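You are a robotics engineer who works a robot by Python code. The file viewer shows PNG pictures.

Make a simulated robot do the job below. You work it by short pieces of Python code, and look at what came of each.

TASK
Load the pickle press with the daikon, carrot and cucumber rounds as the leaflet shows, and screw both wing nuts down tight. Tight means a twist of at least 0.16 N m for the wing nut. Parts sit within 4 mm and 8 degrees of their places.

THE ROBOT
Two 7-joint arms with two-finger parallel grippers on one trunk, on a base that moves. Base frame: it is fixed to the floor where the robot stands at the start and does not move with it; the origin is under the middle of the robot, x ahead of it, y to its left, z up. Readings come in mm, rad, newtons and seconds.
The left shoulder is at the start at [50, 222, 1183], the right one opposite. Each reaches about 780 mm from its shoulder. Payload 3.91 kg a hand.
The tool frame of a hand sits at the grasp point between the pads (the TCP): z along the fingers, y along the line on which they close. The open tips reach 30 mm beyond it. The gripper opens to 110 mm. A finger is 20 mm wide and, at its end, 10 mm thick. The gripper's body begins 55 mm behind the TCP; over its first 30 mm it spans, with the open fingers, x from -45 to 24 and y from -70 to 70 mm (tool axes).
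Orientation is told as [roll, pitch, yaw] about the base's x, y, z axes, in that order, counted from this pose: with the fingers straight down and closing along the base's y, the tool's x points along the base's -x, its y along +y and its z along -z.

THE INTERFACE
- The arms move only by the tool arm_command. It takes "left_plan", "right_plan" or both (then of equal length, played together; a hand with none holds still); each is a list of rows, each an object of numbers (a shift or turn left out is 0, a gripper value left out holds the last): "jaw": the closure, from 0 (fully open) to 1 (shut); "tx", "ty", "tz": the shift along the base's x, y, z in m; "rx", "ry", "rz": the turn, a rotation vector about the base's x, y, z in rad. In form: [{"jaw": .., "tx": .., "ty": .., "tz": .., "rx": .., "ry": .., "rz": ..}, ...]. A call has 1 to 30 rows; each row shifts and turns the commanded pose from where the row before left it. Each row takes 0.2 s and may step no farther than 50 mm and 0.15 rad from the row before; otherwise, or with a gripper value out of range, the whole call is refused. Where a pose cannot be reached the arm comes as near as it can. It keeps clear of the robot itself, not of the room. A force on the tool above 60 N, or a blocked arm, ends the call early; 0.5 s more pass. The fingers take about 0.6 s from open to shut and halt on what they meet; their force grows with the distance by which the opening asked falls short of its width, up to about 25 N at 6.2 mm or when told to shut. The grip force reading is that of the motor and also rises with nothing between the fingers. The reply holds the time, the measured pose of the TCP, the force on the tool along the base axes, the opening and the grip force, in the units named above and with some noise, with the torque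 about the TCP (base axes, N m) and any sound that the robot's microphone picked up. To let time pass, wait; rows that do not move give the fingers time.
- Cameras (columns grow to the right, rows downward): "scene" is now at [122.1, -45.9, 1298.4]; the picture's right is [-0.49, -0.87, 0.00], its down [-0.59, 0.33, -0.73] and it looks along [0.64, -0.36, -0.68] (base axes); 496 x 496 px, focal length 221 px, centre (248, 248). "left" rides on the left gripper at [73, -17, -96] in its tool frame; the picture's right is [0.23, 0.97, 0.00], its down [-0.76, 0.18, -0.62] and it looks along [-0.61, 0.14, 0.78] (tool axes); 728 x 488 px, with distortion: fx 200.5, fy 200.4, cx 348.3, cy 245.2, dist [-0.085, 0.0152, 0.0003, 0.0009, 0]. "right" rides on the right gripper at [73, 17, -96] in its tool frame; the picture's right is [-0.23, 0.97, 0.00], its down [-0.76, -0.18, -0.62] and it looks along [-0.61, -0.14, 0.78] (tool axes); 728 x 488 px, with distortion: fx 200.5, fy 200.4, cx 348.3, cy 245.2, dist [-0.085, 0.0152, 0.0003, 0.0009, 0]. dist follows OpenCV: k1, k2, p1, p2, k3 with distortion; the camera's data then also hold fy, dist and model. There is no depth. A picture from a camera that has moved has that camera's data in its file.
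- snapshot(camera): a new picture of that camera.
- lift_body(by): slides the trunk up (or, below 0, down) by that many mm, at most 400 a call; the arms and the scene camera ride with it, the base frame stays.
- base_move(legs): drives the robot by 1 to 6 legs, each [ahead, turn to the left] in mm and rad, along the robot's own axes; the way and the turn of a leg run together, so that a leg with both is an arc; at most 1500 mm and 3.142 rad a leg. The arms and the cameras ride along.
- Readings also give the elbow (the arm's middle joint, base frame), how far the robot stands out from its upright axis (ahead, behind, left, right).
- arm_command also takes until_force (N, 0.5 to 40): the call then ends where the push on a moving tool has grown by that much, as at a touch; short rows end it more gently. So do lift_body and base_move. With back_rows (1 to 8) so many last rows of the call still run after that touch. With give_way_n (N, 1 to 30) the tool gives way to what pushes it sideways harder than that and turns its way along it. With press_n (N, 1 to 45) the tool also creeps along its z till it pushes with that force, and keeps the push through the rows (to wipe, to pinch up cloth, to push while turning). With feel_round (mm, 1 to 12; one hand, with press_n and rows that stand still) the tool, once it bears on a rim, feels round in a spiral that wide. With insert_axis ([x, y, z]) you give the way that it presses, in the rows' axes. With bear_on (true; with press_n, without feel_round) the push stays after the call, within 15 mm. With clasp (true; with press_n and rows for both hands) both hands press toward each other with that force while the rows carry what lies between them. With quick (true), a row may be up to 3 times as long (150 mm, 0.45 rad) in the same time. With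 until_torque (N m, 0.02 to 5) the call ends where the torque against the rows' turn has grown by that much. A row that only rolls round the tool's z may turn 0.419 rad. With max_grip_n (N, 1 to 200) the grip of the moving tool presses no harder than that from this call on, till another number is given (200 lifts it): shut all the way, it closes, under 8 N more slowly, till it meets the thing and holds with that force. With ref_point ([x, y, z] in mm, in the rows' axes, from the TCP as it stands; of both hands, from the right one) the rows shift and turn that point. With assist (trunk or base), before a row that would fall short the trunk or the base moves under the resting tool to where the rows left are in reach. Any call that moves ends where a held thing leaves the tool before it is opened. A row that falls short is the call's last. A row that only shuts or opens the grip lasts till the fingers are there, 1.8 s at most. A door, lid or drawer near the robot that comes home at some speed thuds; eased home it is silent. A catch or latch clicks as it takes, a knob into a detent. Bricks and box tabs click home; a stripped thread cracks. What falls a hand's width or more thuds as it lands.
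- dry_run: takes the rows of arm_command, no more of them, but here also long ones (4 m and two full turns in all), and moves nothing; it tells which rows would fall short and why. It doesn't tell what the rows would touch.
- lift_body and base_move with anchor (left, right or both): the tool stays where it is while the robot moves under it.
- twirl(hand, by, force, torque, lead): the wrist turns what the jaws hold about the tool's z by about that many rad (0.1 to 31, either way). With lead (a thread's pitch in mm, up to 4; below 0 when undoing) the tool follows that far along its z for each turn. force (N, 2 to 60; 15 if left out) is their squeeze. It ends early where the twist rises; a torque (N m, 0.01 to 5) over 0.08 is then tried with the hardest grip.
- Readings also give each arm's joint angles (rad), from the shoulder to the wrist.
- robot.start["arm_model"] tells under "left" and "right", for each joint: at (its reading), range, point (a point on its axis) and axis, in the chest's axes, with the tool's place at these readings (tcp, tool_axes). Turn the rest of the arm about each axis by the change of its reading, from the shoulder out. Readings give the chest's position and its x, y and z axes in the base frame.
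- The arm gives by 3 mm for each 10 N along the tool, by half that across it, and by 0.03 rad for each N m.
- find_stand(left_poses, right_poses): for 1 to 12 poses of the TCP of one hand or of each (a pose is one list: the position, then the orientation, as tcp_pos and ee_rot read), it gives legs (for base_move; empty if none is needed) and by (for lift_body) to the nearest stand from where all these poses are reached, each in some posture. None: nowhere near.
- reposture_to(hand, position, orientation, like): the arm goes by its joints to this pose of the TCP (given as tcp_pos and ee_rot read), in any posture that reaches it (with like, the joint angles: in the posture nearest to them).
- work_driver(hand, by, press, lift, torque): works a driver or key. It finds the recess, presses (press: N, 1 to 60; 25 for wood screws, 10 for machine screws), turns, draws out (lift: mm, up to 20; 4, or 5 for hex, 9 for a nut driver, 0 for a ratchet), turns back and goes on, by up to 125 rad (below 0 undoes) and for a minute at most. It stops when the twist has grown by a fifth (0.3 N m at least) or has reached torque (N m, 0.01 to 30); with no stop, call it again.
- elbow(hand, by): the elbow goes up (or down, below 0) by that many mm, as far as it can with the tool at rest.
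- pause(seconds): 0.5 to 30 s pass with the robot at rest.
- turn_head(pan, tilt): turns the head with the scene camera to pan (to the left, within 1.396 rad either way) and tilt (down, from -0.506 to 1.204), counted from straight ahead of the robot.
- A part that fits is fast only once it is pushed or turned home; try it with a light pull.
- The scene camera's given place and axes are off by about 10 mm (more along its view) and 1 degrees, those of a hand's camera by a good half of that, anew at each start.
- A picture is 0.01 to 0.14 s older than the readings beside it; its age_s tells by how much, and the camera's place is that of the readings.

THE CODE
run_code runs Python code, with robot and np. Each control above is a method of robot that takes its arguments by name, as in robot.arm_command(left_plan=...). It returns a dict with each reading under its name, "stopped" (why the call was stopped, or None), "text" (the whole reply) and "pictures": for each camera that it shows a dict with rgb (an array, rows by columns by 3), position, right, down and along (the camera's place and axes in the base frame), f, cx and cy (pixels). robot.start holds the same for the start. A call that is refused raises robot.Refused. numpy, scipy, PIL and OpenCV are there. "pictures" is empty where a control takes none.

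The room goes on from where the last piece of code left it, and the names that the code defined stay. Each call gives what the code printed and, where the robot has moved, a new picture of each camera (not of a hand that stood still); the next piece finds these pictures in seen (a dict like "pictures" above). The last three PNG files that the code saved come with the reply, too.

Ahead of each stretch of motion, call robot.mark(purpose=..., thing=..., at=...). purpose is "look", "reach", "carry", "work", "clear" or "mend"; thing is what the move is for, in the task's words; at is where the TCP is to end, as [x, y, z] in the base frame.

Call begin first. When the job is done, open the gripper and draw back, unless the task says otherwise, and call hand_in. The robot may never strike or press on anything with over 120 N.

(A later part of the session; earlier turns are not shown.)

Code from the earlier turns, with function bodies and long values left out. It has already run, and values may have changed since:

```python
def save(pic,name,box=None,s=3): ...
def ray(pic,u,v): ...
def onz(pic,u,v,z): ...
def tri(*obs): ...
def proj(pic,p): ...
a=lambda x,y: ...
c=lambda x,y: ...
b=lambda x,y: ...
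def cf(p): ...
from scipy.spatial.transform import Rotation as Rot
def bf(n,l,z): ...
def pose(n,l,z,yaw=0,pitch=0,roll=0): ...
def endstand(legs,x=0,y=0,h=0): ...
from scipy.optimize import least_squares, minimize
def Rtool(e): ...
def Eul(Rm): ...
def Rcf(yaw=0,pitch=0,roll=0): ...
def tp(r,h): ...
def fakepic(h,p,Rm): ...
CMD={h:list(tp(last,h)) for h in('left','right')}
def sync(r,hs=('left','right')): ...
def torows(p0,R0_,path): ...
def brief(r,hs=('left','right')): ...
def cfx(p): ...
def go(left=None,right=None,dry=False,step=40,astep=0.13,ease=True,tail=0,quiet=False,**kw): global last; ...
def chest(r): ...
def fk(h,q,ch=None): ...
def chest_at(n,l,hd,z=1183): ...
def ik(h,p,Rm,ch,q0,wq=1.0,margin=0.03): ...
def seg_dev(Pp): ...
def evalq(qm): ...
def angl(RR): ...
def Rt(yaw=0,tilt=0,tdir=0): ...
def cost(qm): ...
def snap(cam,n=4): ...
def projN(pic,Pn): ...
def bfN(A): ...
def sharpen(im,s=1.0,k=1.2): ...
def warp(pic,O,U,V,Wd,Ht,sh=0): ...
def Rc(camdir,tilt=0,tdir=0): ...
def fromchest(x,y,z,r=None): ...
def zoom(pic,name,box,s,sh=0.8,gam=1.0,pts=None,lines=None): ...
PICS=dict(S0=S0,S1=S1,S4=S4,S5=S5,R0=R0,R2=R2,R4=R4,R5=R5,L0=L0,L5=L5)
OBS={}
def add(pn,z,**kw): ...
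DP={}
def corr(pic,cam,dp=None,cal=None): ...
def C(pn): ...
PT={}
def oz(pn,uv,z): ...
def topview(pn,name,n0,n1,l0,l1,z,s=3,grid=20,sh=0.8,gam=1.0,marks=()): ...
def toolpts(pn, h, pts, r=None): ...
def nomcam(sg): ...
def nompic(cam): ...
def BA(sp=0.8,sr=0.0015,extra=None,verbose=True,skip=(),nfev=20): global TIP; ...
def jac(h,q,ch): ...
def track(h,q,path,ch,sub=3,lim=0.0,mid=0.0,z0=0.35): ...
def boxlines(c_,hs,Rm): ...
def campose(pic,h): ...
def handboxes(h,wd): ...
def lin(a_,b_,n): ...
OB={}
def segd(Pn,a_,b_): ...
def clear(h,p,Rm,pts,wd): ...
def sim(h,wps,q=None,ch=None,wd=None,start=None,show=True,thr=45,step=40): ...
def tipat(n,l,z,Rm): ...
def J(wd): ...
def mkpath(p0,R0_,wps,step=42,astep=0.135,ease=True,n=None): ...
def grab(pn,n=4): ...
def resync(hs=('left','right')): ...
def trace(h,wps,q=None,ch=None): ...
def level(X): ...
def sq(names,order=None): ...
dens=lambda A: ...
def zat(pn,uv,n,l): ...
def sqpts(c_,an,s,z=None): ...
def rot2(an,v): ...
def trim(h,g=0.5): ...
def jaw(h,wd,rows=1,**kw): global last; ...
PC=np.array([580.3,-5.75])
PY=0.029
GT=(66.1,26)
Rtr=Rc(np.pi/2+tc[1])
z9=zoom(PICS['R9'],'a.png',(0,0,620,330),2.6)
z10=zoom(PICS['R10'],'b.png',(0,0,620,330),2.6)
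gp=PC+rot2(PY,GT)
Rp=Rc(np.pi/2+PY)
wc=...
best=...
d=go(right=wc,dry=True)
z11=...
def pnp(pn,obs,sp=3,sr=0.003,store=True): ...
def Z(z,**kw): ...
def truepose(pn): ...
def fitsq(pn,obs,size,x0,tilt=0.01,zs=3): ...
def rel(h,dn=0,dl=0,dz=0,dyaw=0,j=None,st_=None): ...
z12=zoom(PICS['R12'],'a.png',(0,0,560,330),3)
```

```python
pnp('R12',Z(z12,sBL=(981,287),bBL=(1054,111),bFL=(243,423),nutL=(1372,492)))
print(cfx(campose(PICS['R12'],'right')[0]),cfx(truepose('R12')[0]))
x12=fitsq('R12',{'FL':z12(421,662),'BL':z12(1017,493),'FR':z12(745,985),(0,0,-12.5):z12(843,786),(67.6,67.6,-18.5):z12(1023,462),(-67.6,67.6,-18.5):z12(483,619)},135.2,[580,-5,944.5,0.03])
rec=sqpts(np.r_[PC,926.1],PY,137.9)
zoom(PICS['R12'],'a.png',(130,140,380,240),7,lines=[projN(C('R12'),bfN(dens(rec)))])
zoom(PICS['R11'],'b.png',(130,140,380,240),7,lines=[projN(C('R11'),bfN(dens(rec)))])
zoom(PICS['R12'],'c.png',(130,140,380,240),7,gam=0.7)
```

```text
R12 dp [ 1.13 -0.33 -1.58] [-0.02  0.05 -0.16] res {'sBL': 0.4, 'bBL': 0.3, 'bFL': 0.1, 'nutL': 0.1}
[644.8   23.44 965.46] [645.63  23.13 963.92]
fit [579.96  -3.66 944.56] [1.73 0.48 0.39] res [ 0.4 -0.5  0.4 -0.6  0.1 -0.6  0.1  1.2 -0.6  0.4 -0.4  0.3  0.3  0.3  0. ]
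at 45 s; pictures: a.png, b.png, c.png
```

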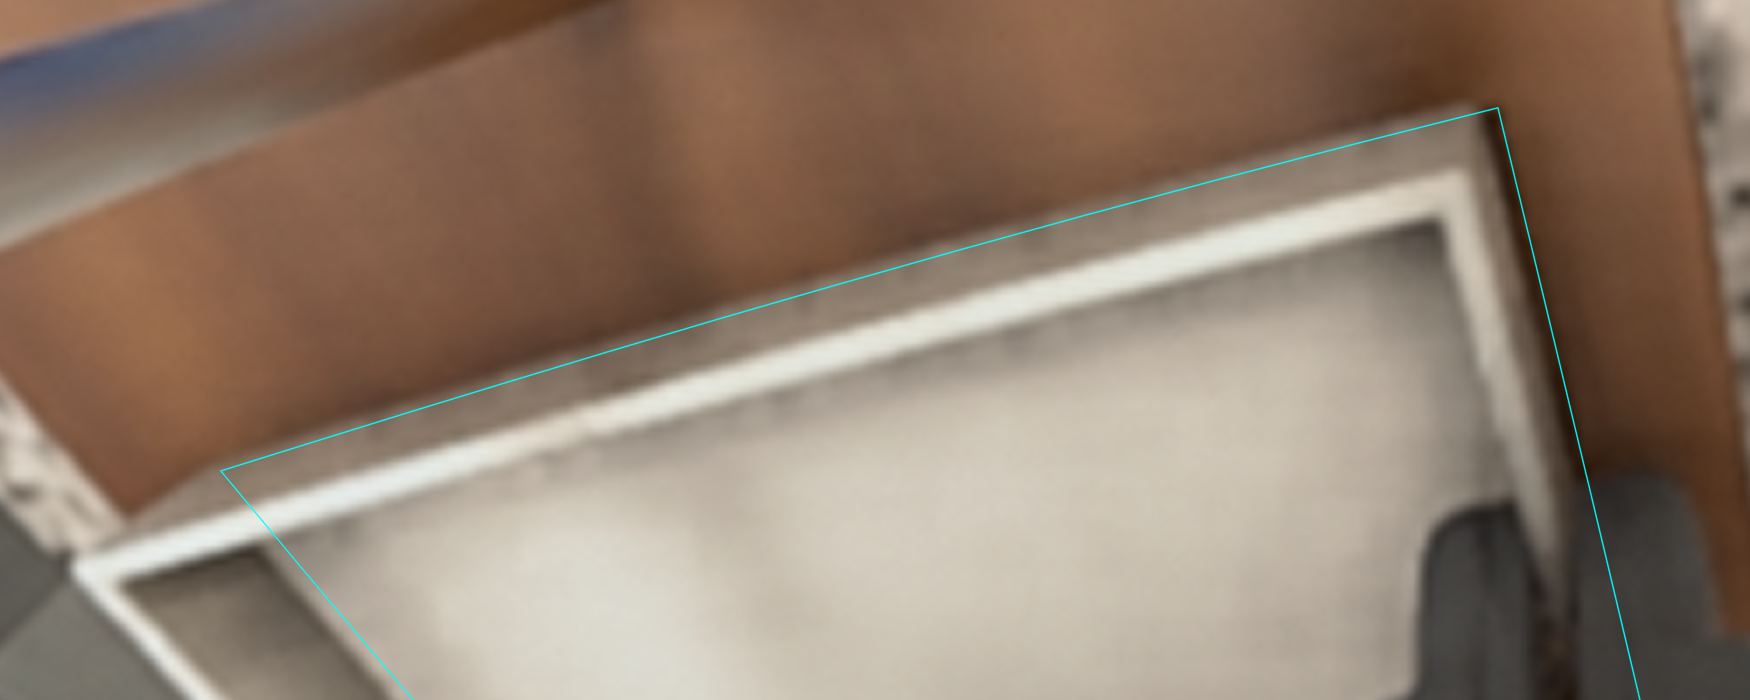

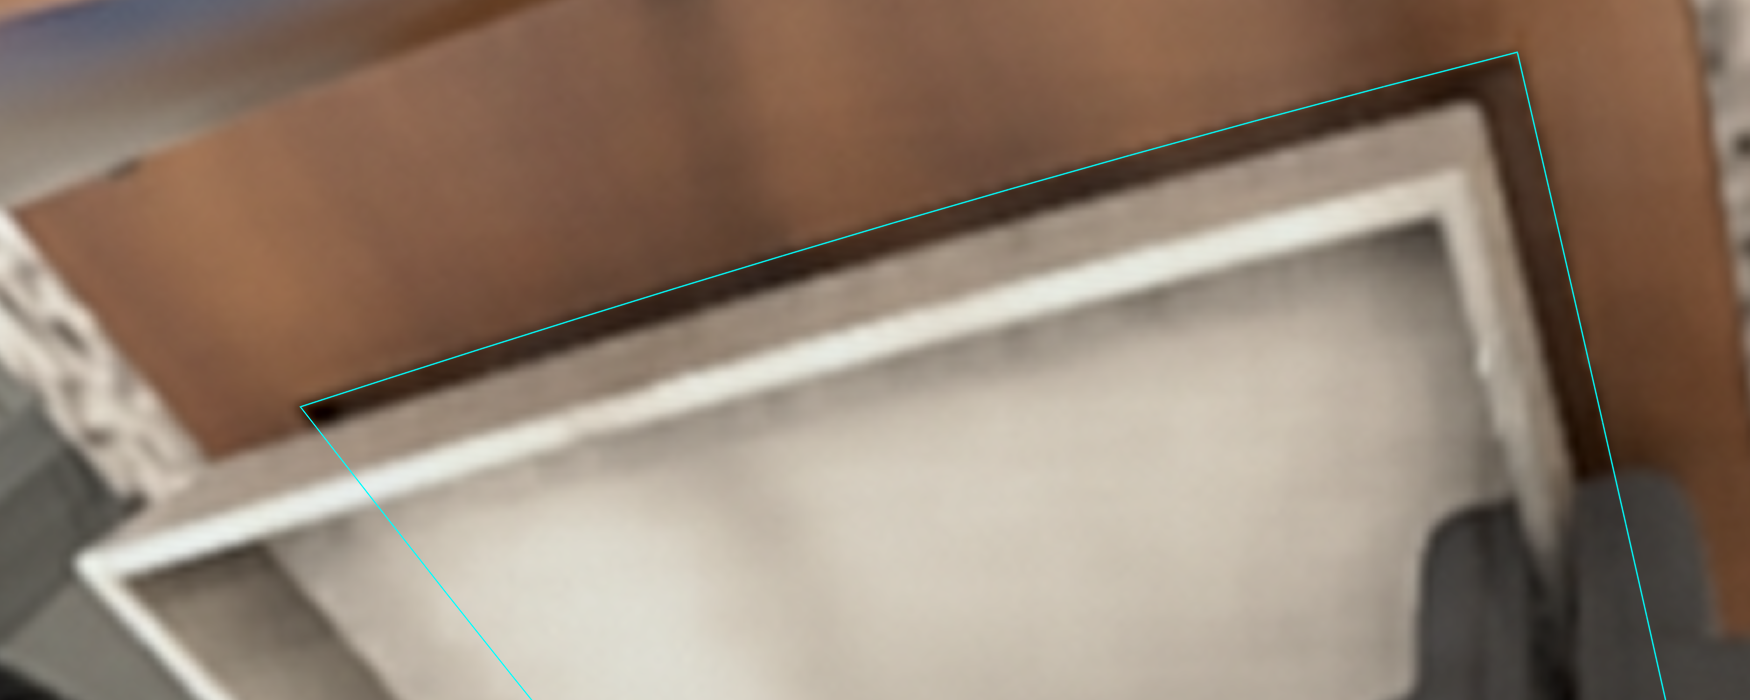

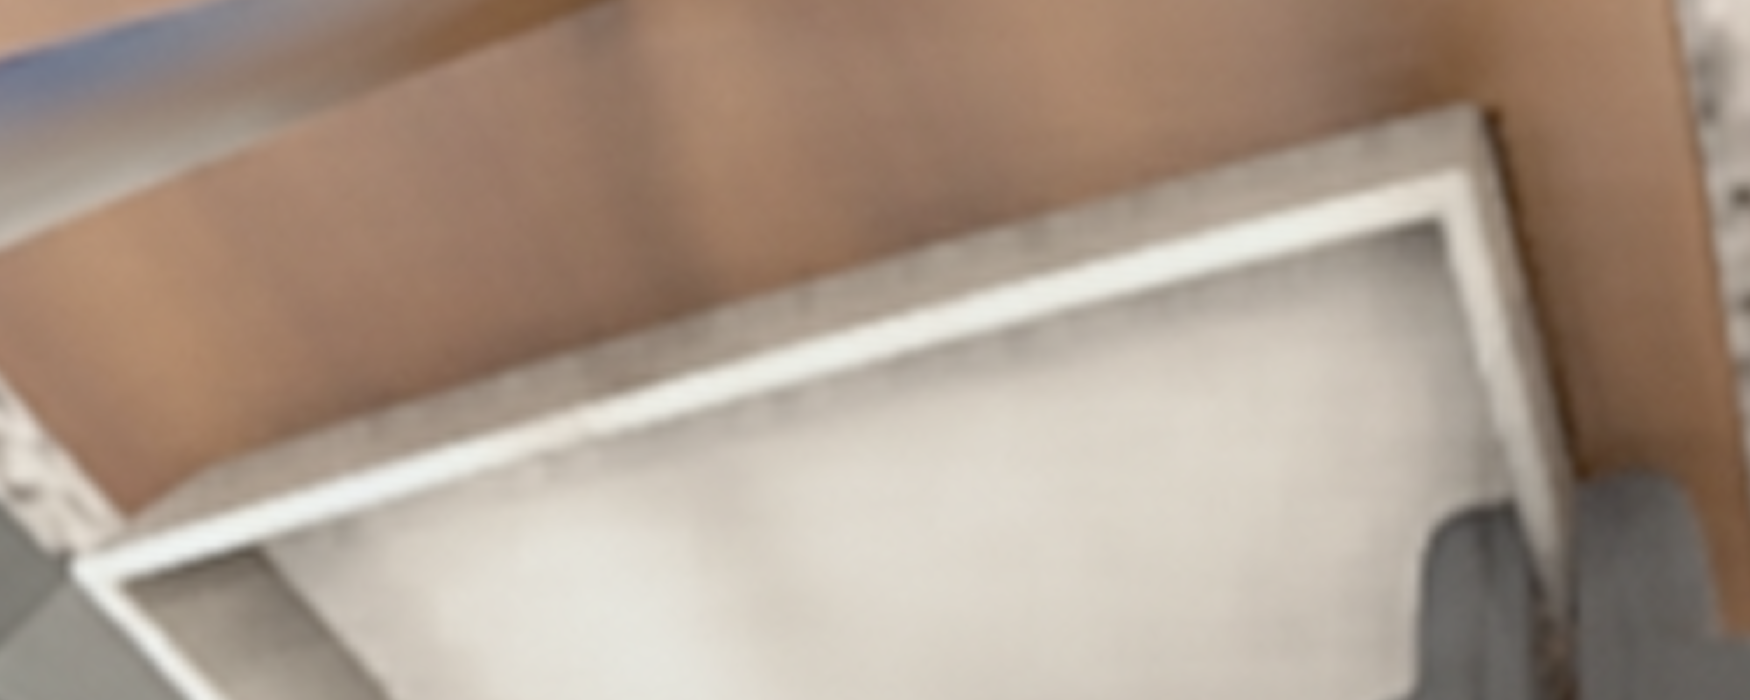

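```python
r=go(right=[rel('right',0.3,-2.1,0.2,0,None,3),rel('right',0.3,-2.1,-7,0,None,2.5)],until_force=4,ease=False)
grab('R13');grab('S13')
z13=zoom(PICS['R13'],'a.png',(0,0,560,330),3);zs13=zoom(PICS['S13'],'b.png',(260,200,430,330),8)
```

```text
right cf [646.8  20.6 961.4] rpy [-0.002, -0.004, -1.541] F [0.1, 0.8, -0.4] T [-0.04, 0.0, -0.05] w 2.2 gf 24.6 q [1.845, 1.171, -2.005, 1.976, -1.543, 1.367, -0.274] elb [ 560. -247. 1206.]
t 46.8 chestz 1181.8 stopped stopped in row 4 (right hand): the force on the tool changed by as much as was asked; the commanded pose now lies on the row's line, as far along as the tool got ["right joints allow a turn about the tool's z of: [3.142, -2.618]", 'stops so far: 1', "stopped in row 4 (right hand): the force on the tool changed by as much as was asked; the commanded pose now lies on the row's line, as far along as the tool got"]
at 47 s; pictures: scene, right, a.png, b.png
```

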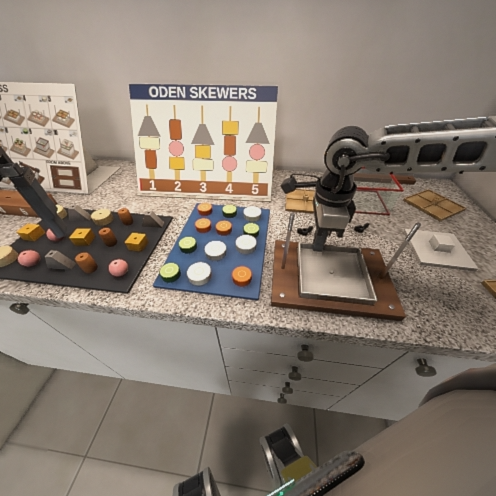

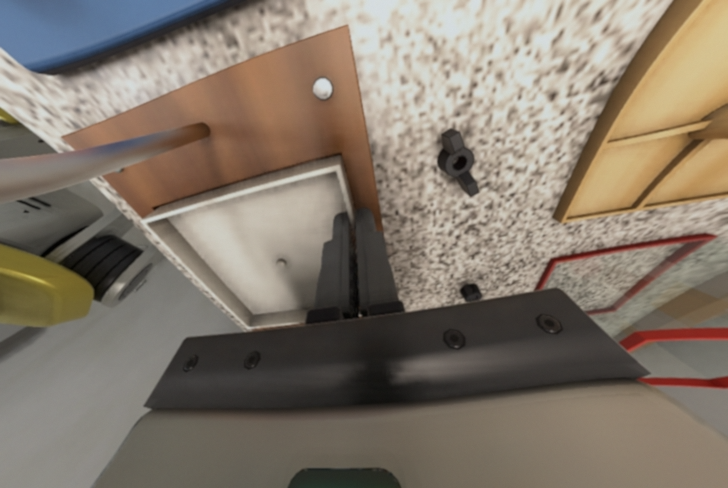

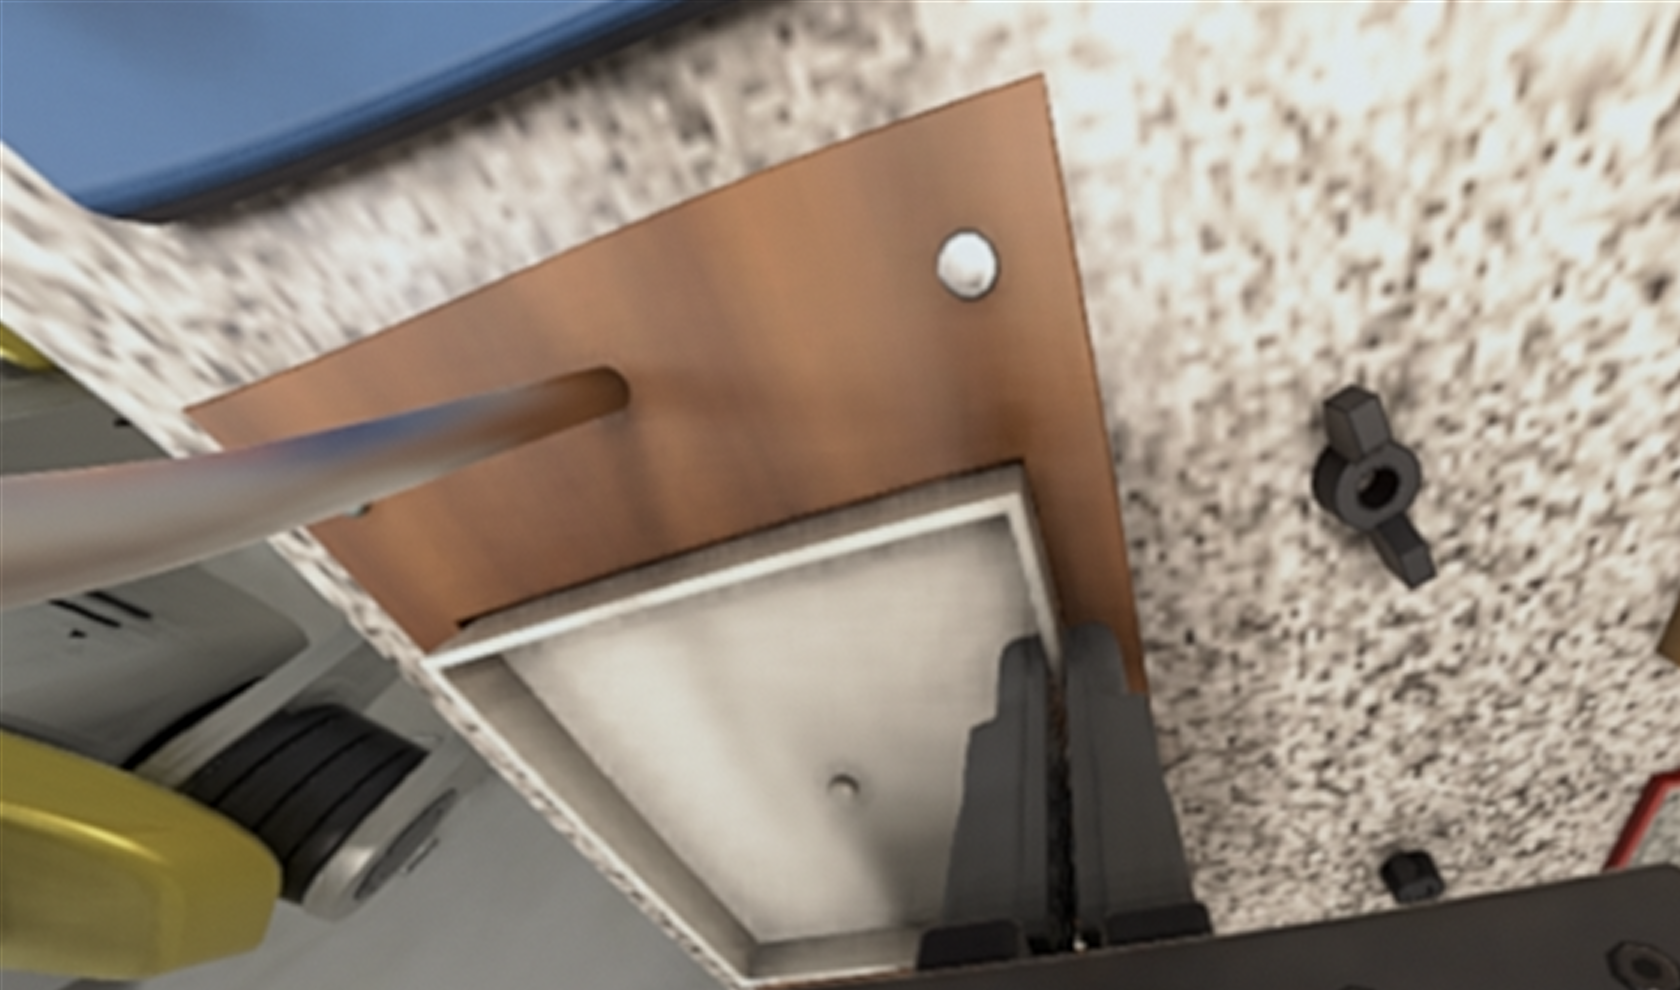

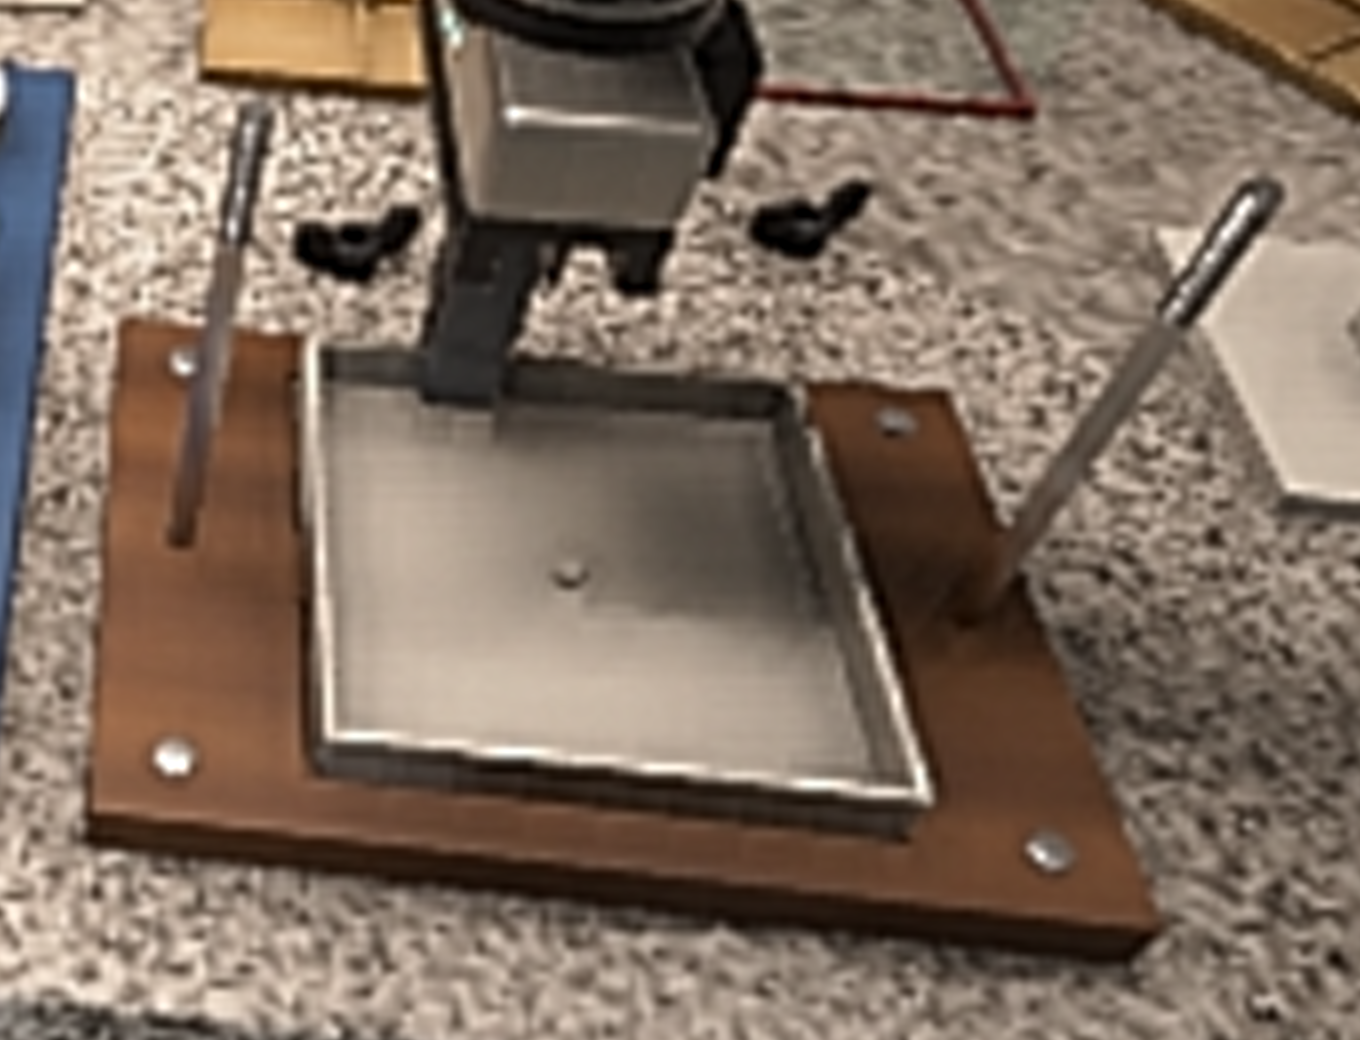

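```python
robot.mark(purpose="clear",thing="tray",at=(CMD['right'][0]+[0,0,70]).tolist())
jaw('right',16)
go(right=[rel('right',0,0,22,0,J(16),22),rel('right',35,-12,75,-0.15,J(40))]);trim('right');grab('R14');grab('S14')
z14=zoom(PICS['R14'],'a.png',(60,30,520,330),3.5);zs14=zoom(PICS['S14'],'b.png',(260,200,430,330),8)
OB['lidblock']=(np.array([[n,l,943] for n in(690,706,722) for l in(-249,-266,-282)],float),1)
tB=-0.5;Rg=Rc(tB,0.43,tB)
wB=[(tipat(740,-90,1035,Rc(0.7,0.15,tB)),Rc(0.7,0.15,tB),J(44)),(tipat(830,-290,1030,Rc(-0.2,0.38,tB)),Rc(-0.2,0.38,tB),J(44)),(tipat(895,-332,975,Rg),Rg,J(44))]
q=sim('right',wB,thr=70);trace('right',wB);q=sim('right',[(tipat(910,-340,923,Rg),Rg,J(40))],q=q,thr=70)
go(right=wB+[(tipat(910,-340,923,Rg),Rg,J(40))],dry=True)
```

```text
right cf [646.8  20.5 961.3] rpy [-0.002, -0.004, -1.541] F [-0.4, -0.7, -0.4] T [-0.03, 0.03, 0.0] w 16.3 gf 0.0 q [1.845, 1.171, -2.005, 1.976, -1.543, 1.367, -0.274] elb [ 560. -247. 1206.]
t 47.4 chestz 1181.8 stopped None ["right joints allow a turn about the tool's z of: [3.142, -2.618]", 'stops so far: 1']
right cf [ 679.3    9.5 1037.1] rpy [-0.002, 0.002, -1.694] F [-0.1, 0.6, 0.0] T [-0.02, -0.01, 0.03] w 40.3 gf 0.0 q [1.963, 1.178, -1.901, 1.845, -1.419, 1.564, -0.26] elb [ 554. -250. 1226.]
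t 48.7 chestz 1181.8 stopped None ["right joints allow a turn about the tool's z of: [3.316, -2.618]", 'stops so far: 1']
trim right [-2.  -0.2  0.8] [ 0.31 -0.07 -0.14]
right 17 rows; q [ 1.74  1.37 -1.84  0.91 -1.73  1.16  0.64] elb [ 526. -291. 1190.] maxerr 0.0 {'sleeve': (47, 'tip', 11)}
   [ 685.    2. 1042.] [ 1.97  1.19 -1.89  1.84 -1.43  1.58 -0.2 ] [ 552. -254. 1226.] 0.0
   [ 695.  -12. 1049.] [ 1.98  1.21 -1.89  1.82 -1.46  1.61 -0.11] [ 548. -260. 1225.] 0.0
   [ 705.  -28. 1055.] [ 2.    1.24 -1.88  1.8  -1.49  1.64 -0.02] [ 543. -267. 1223.] 0.0
   [ 715.  -46. 1060.] [ 2.    1.27 -1.87  1.78 -1.52  1.66  0.06] [ 538. -274. 1221.] 0.0
   [ 725.  -65. 1063.] [ 2.01  1.31 -1.86  1.76 -1.56  1.68  0.14] [ 532. -282. 1217.] 0.0
   [ 735.  -86. 1065.] [ 2.02  1.35 -1.86  1.74 -1.6   1.68  0.2 ] [ 525. -290. 1213.] 0.0
   [ 746. -110. 1065.] [ 2.02  1.39 -1.85  1.72 -1.64  1.67  0.27] [ 517. -299. 1208.] 0.0
   [ 757. -137. 1064.] [ 2.01  1.44 -1.84  1.69 -1.69  1.66  0.32] [ 508. -308. 1202.] 0.0
   [ 769. -166. 1064.] [ 2.01  1.48 -1.83  1.64 -1.74  1.64  0.36] [ 499. -316. 1197.] 0.0
   [ 782. -196. 1063.] [ 2.    1.52 -1.81  1.59 -1.79  1.61  0.4 ] [ 492. -322. 1192.] 0.0
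   [ 795. -227. 1062.] [ 1.99  1.54 -1.8   1.52 -1.83  1.57  0.44] [ 487. -326. 1189.] 0.0
   [ 808. -257. 1060.] [ 1.97  1.56 -1.79  1.45 -1.86  1.53  0.48] [ 484. -328. 1187.] 0.0
   [ 820. -285. 1058.] [ 1.95  1.56 -1.78  1.36 -1.88  1.48  0.53] [ 484. -328. 1187.] 0.0
   [ 842. -306. 1042.] [ 1.9   1.51 -1.81  1.21 -1.86  1.37  0.59] [ 494. -320. 1189.] 0.0
   [ 871. -320. 1015.] [ 1.8   1.42 -1.84  1.01 -1.78  1.22  0.63] [ 515. -302. 1191.] 0.0
   [ 884. -326. 1002.] [ 1.75  1.37 -1.85  0.91 -1.73  1.16  0.64] [ 526. -291. 1190.] 0.0
right 2 rows; q [ 1.55  1.26 -1.84  0.7  -1.57  1.    0.55] elb [ 547. -267. 1174.] maxerr 0.0 {'sleeve': (54, 'body', 1)}
19 rows: every row is in reach
at 49 s; pictures: scene, right, a.png, b.png
```

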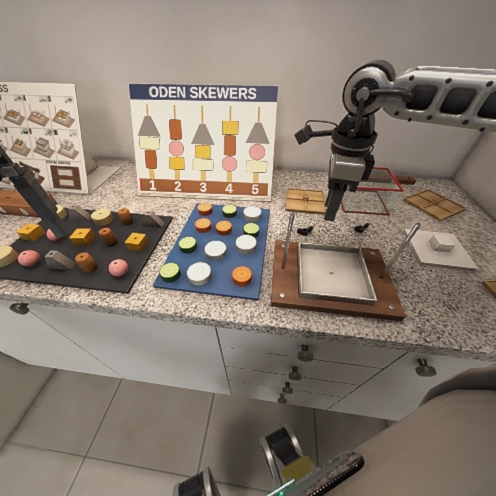

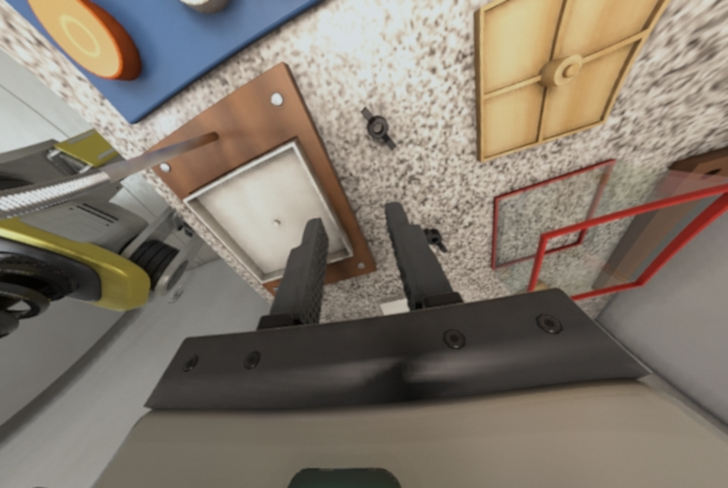

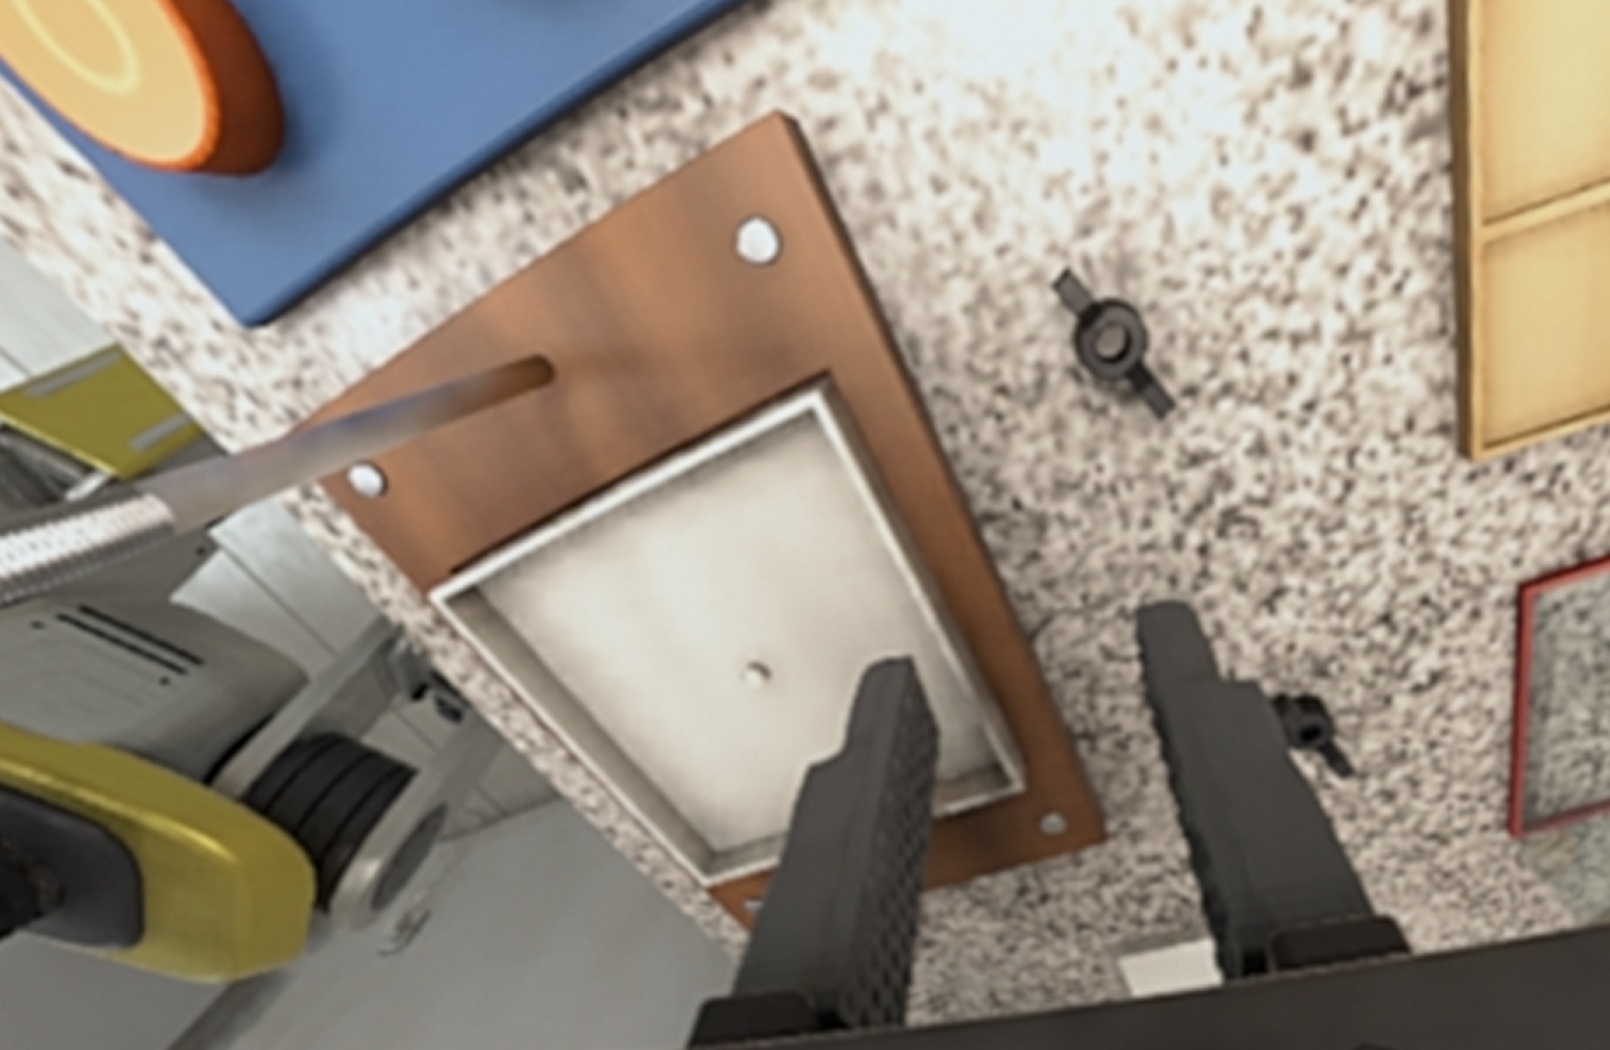

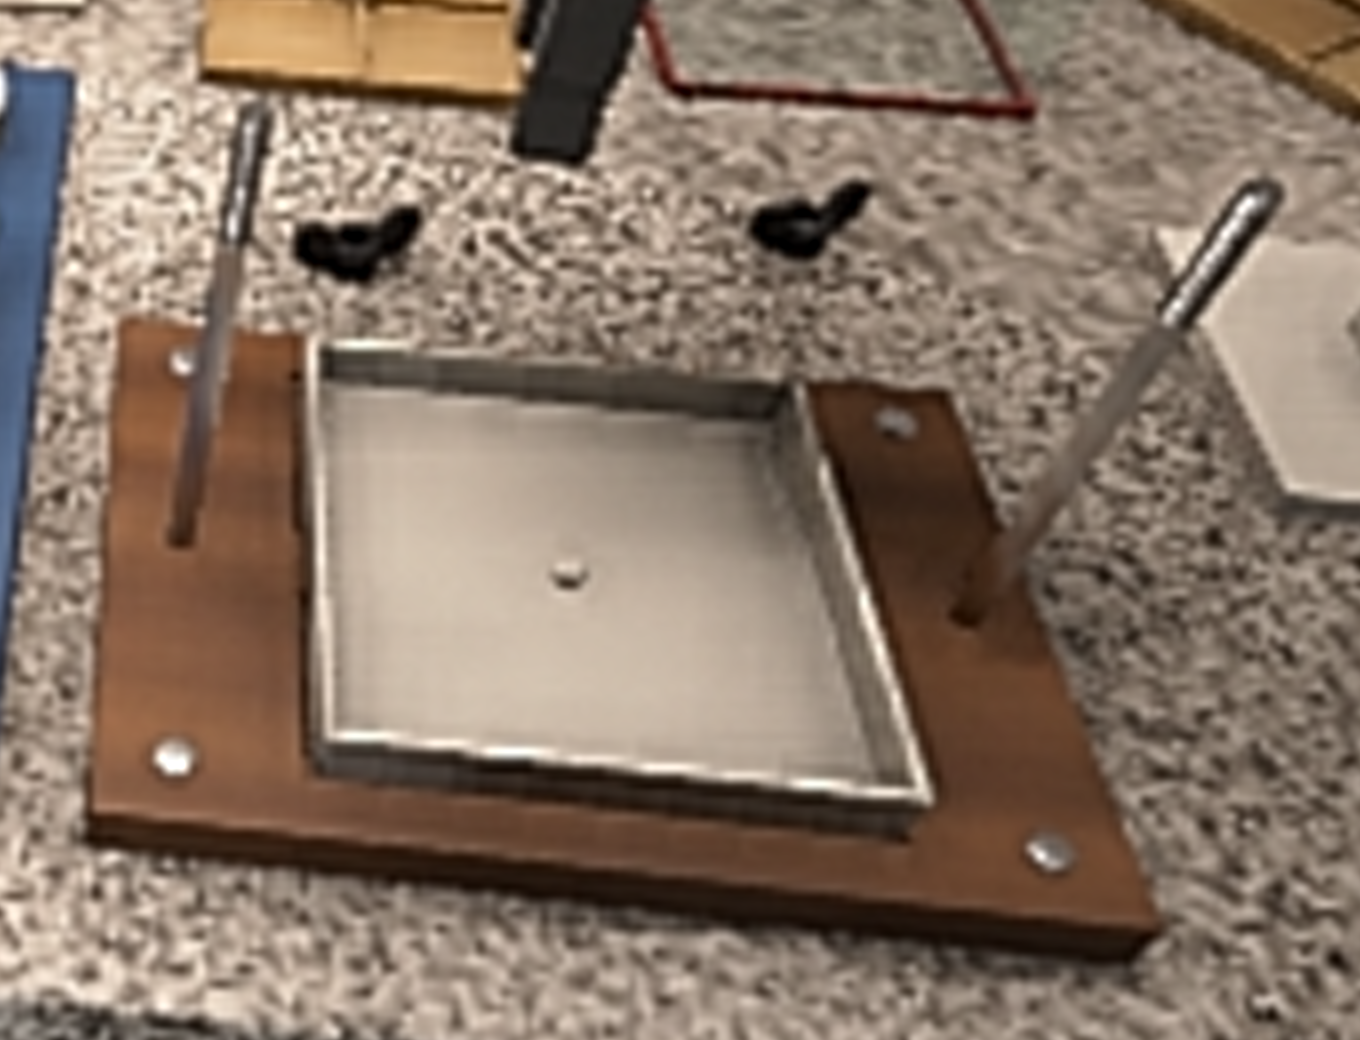

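```python
add('R14',z14,sBL=(757,241),sFL=(367,480),sBR=(1052,823),bBL=(779,111),bBR=(1103,839),nutL=(1111,339),TFL=(428,597),TBL=(820,388),TBR=(1024,788),TFR=(705,886),Tpin=(754,677),mA_FR=(1474,463),nutR=(1310,722))
add('S14',zs14,sFL=(174,758),sFR=(1049,853),sBR=(895,422),TFL=(323,741),TFR=(934,802),TBL=(307,340),TBR=(801,382),Tpin=(569,570),rodL1=(253,116),rodR1=(1262,193),bFL=(88,810),bFR=(1163,931),bBL=(122,318),bBR=(947,391))
add('R13',z13,sBL=(968,264),bBL=(1044,72),bFL=(183,411),nutL=(1379,484),TFL=(422,661),TBL=(1017,493),TFR=(745,985),Tpin=(843,786))
robot.mark(purpose="reach",thing="mat",at=tipat(910,-340,923,Rg).tolist())
wB=[(tipat(735,-95,1045,Rc(0.7,0.15,tB)),Rc(0.7,0.15,tB),J(44)),(tipat(825,-295,1040,Rc(-0.2,0.38,tB)),Rc(-0.2,0.38,tB),J(44)),(tipat(897,-333,972,Rg),Rg,J(44),32)]
go(right=wB);trim('right');grab('R15');grab('S15')
z15=zoom(PICS['R15'],'a.png',(0,0,728,330),2.3);z15b=zoom(PICS['R15'],'b.png',(220,80,520,330),5)
```

```text
right cf [ 885.2 -326.4 1001.9] rpy [0.007, 0.43, 2.643] F [0.3, 0.9, -0.4] T [-0.01, -0.03, -0.02] w 44.4 gf 0.1 q [1.817, 1.344, -1.976, 0.881, -1.677, 1.126, 0.634] elb [ 528. -289. 1200.]
t 52.7 chestz 1184.2 stopped None ["right joints allow a turn about the tool's z of: [2.269, -3.491]", 'stops so far: 1']
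trim right [-0.3  0.1  2.2] [-0.27  0.13 -0.1 ]
at 53 s; pictures: scene, right, a.png, b.png
```

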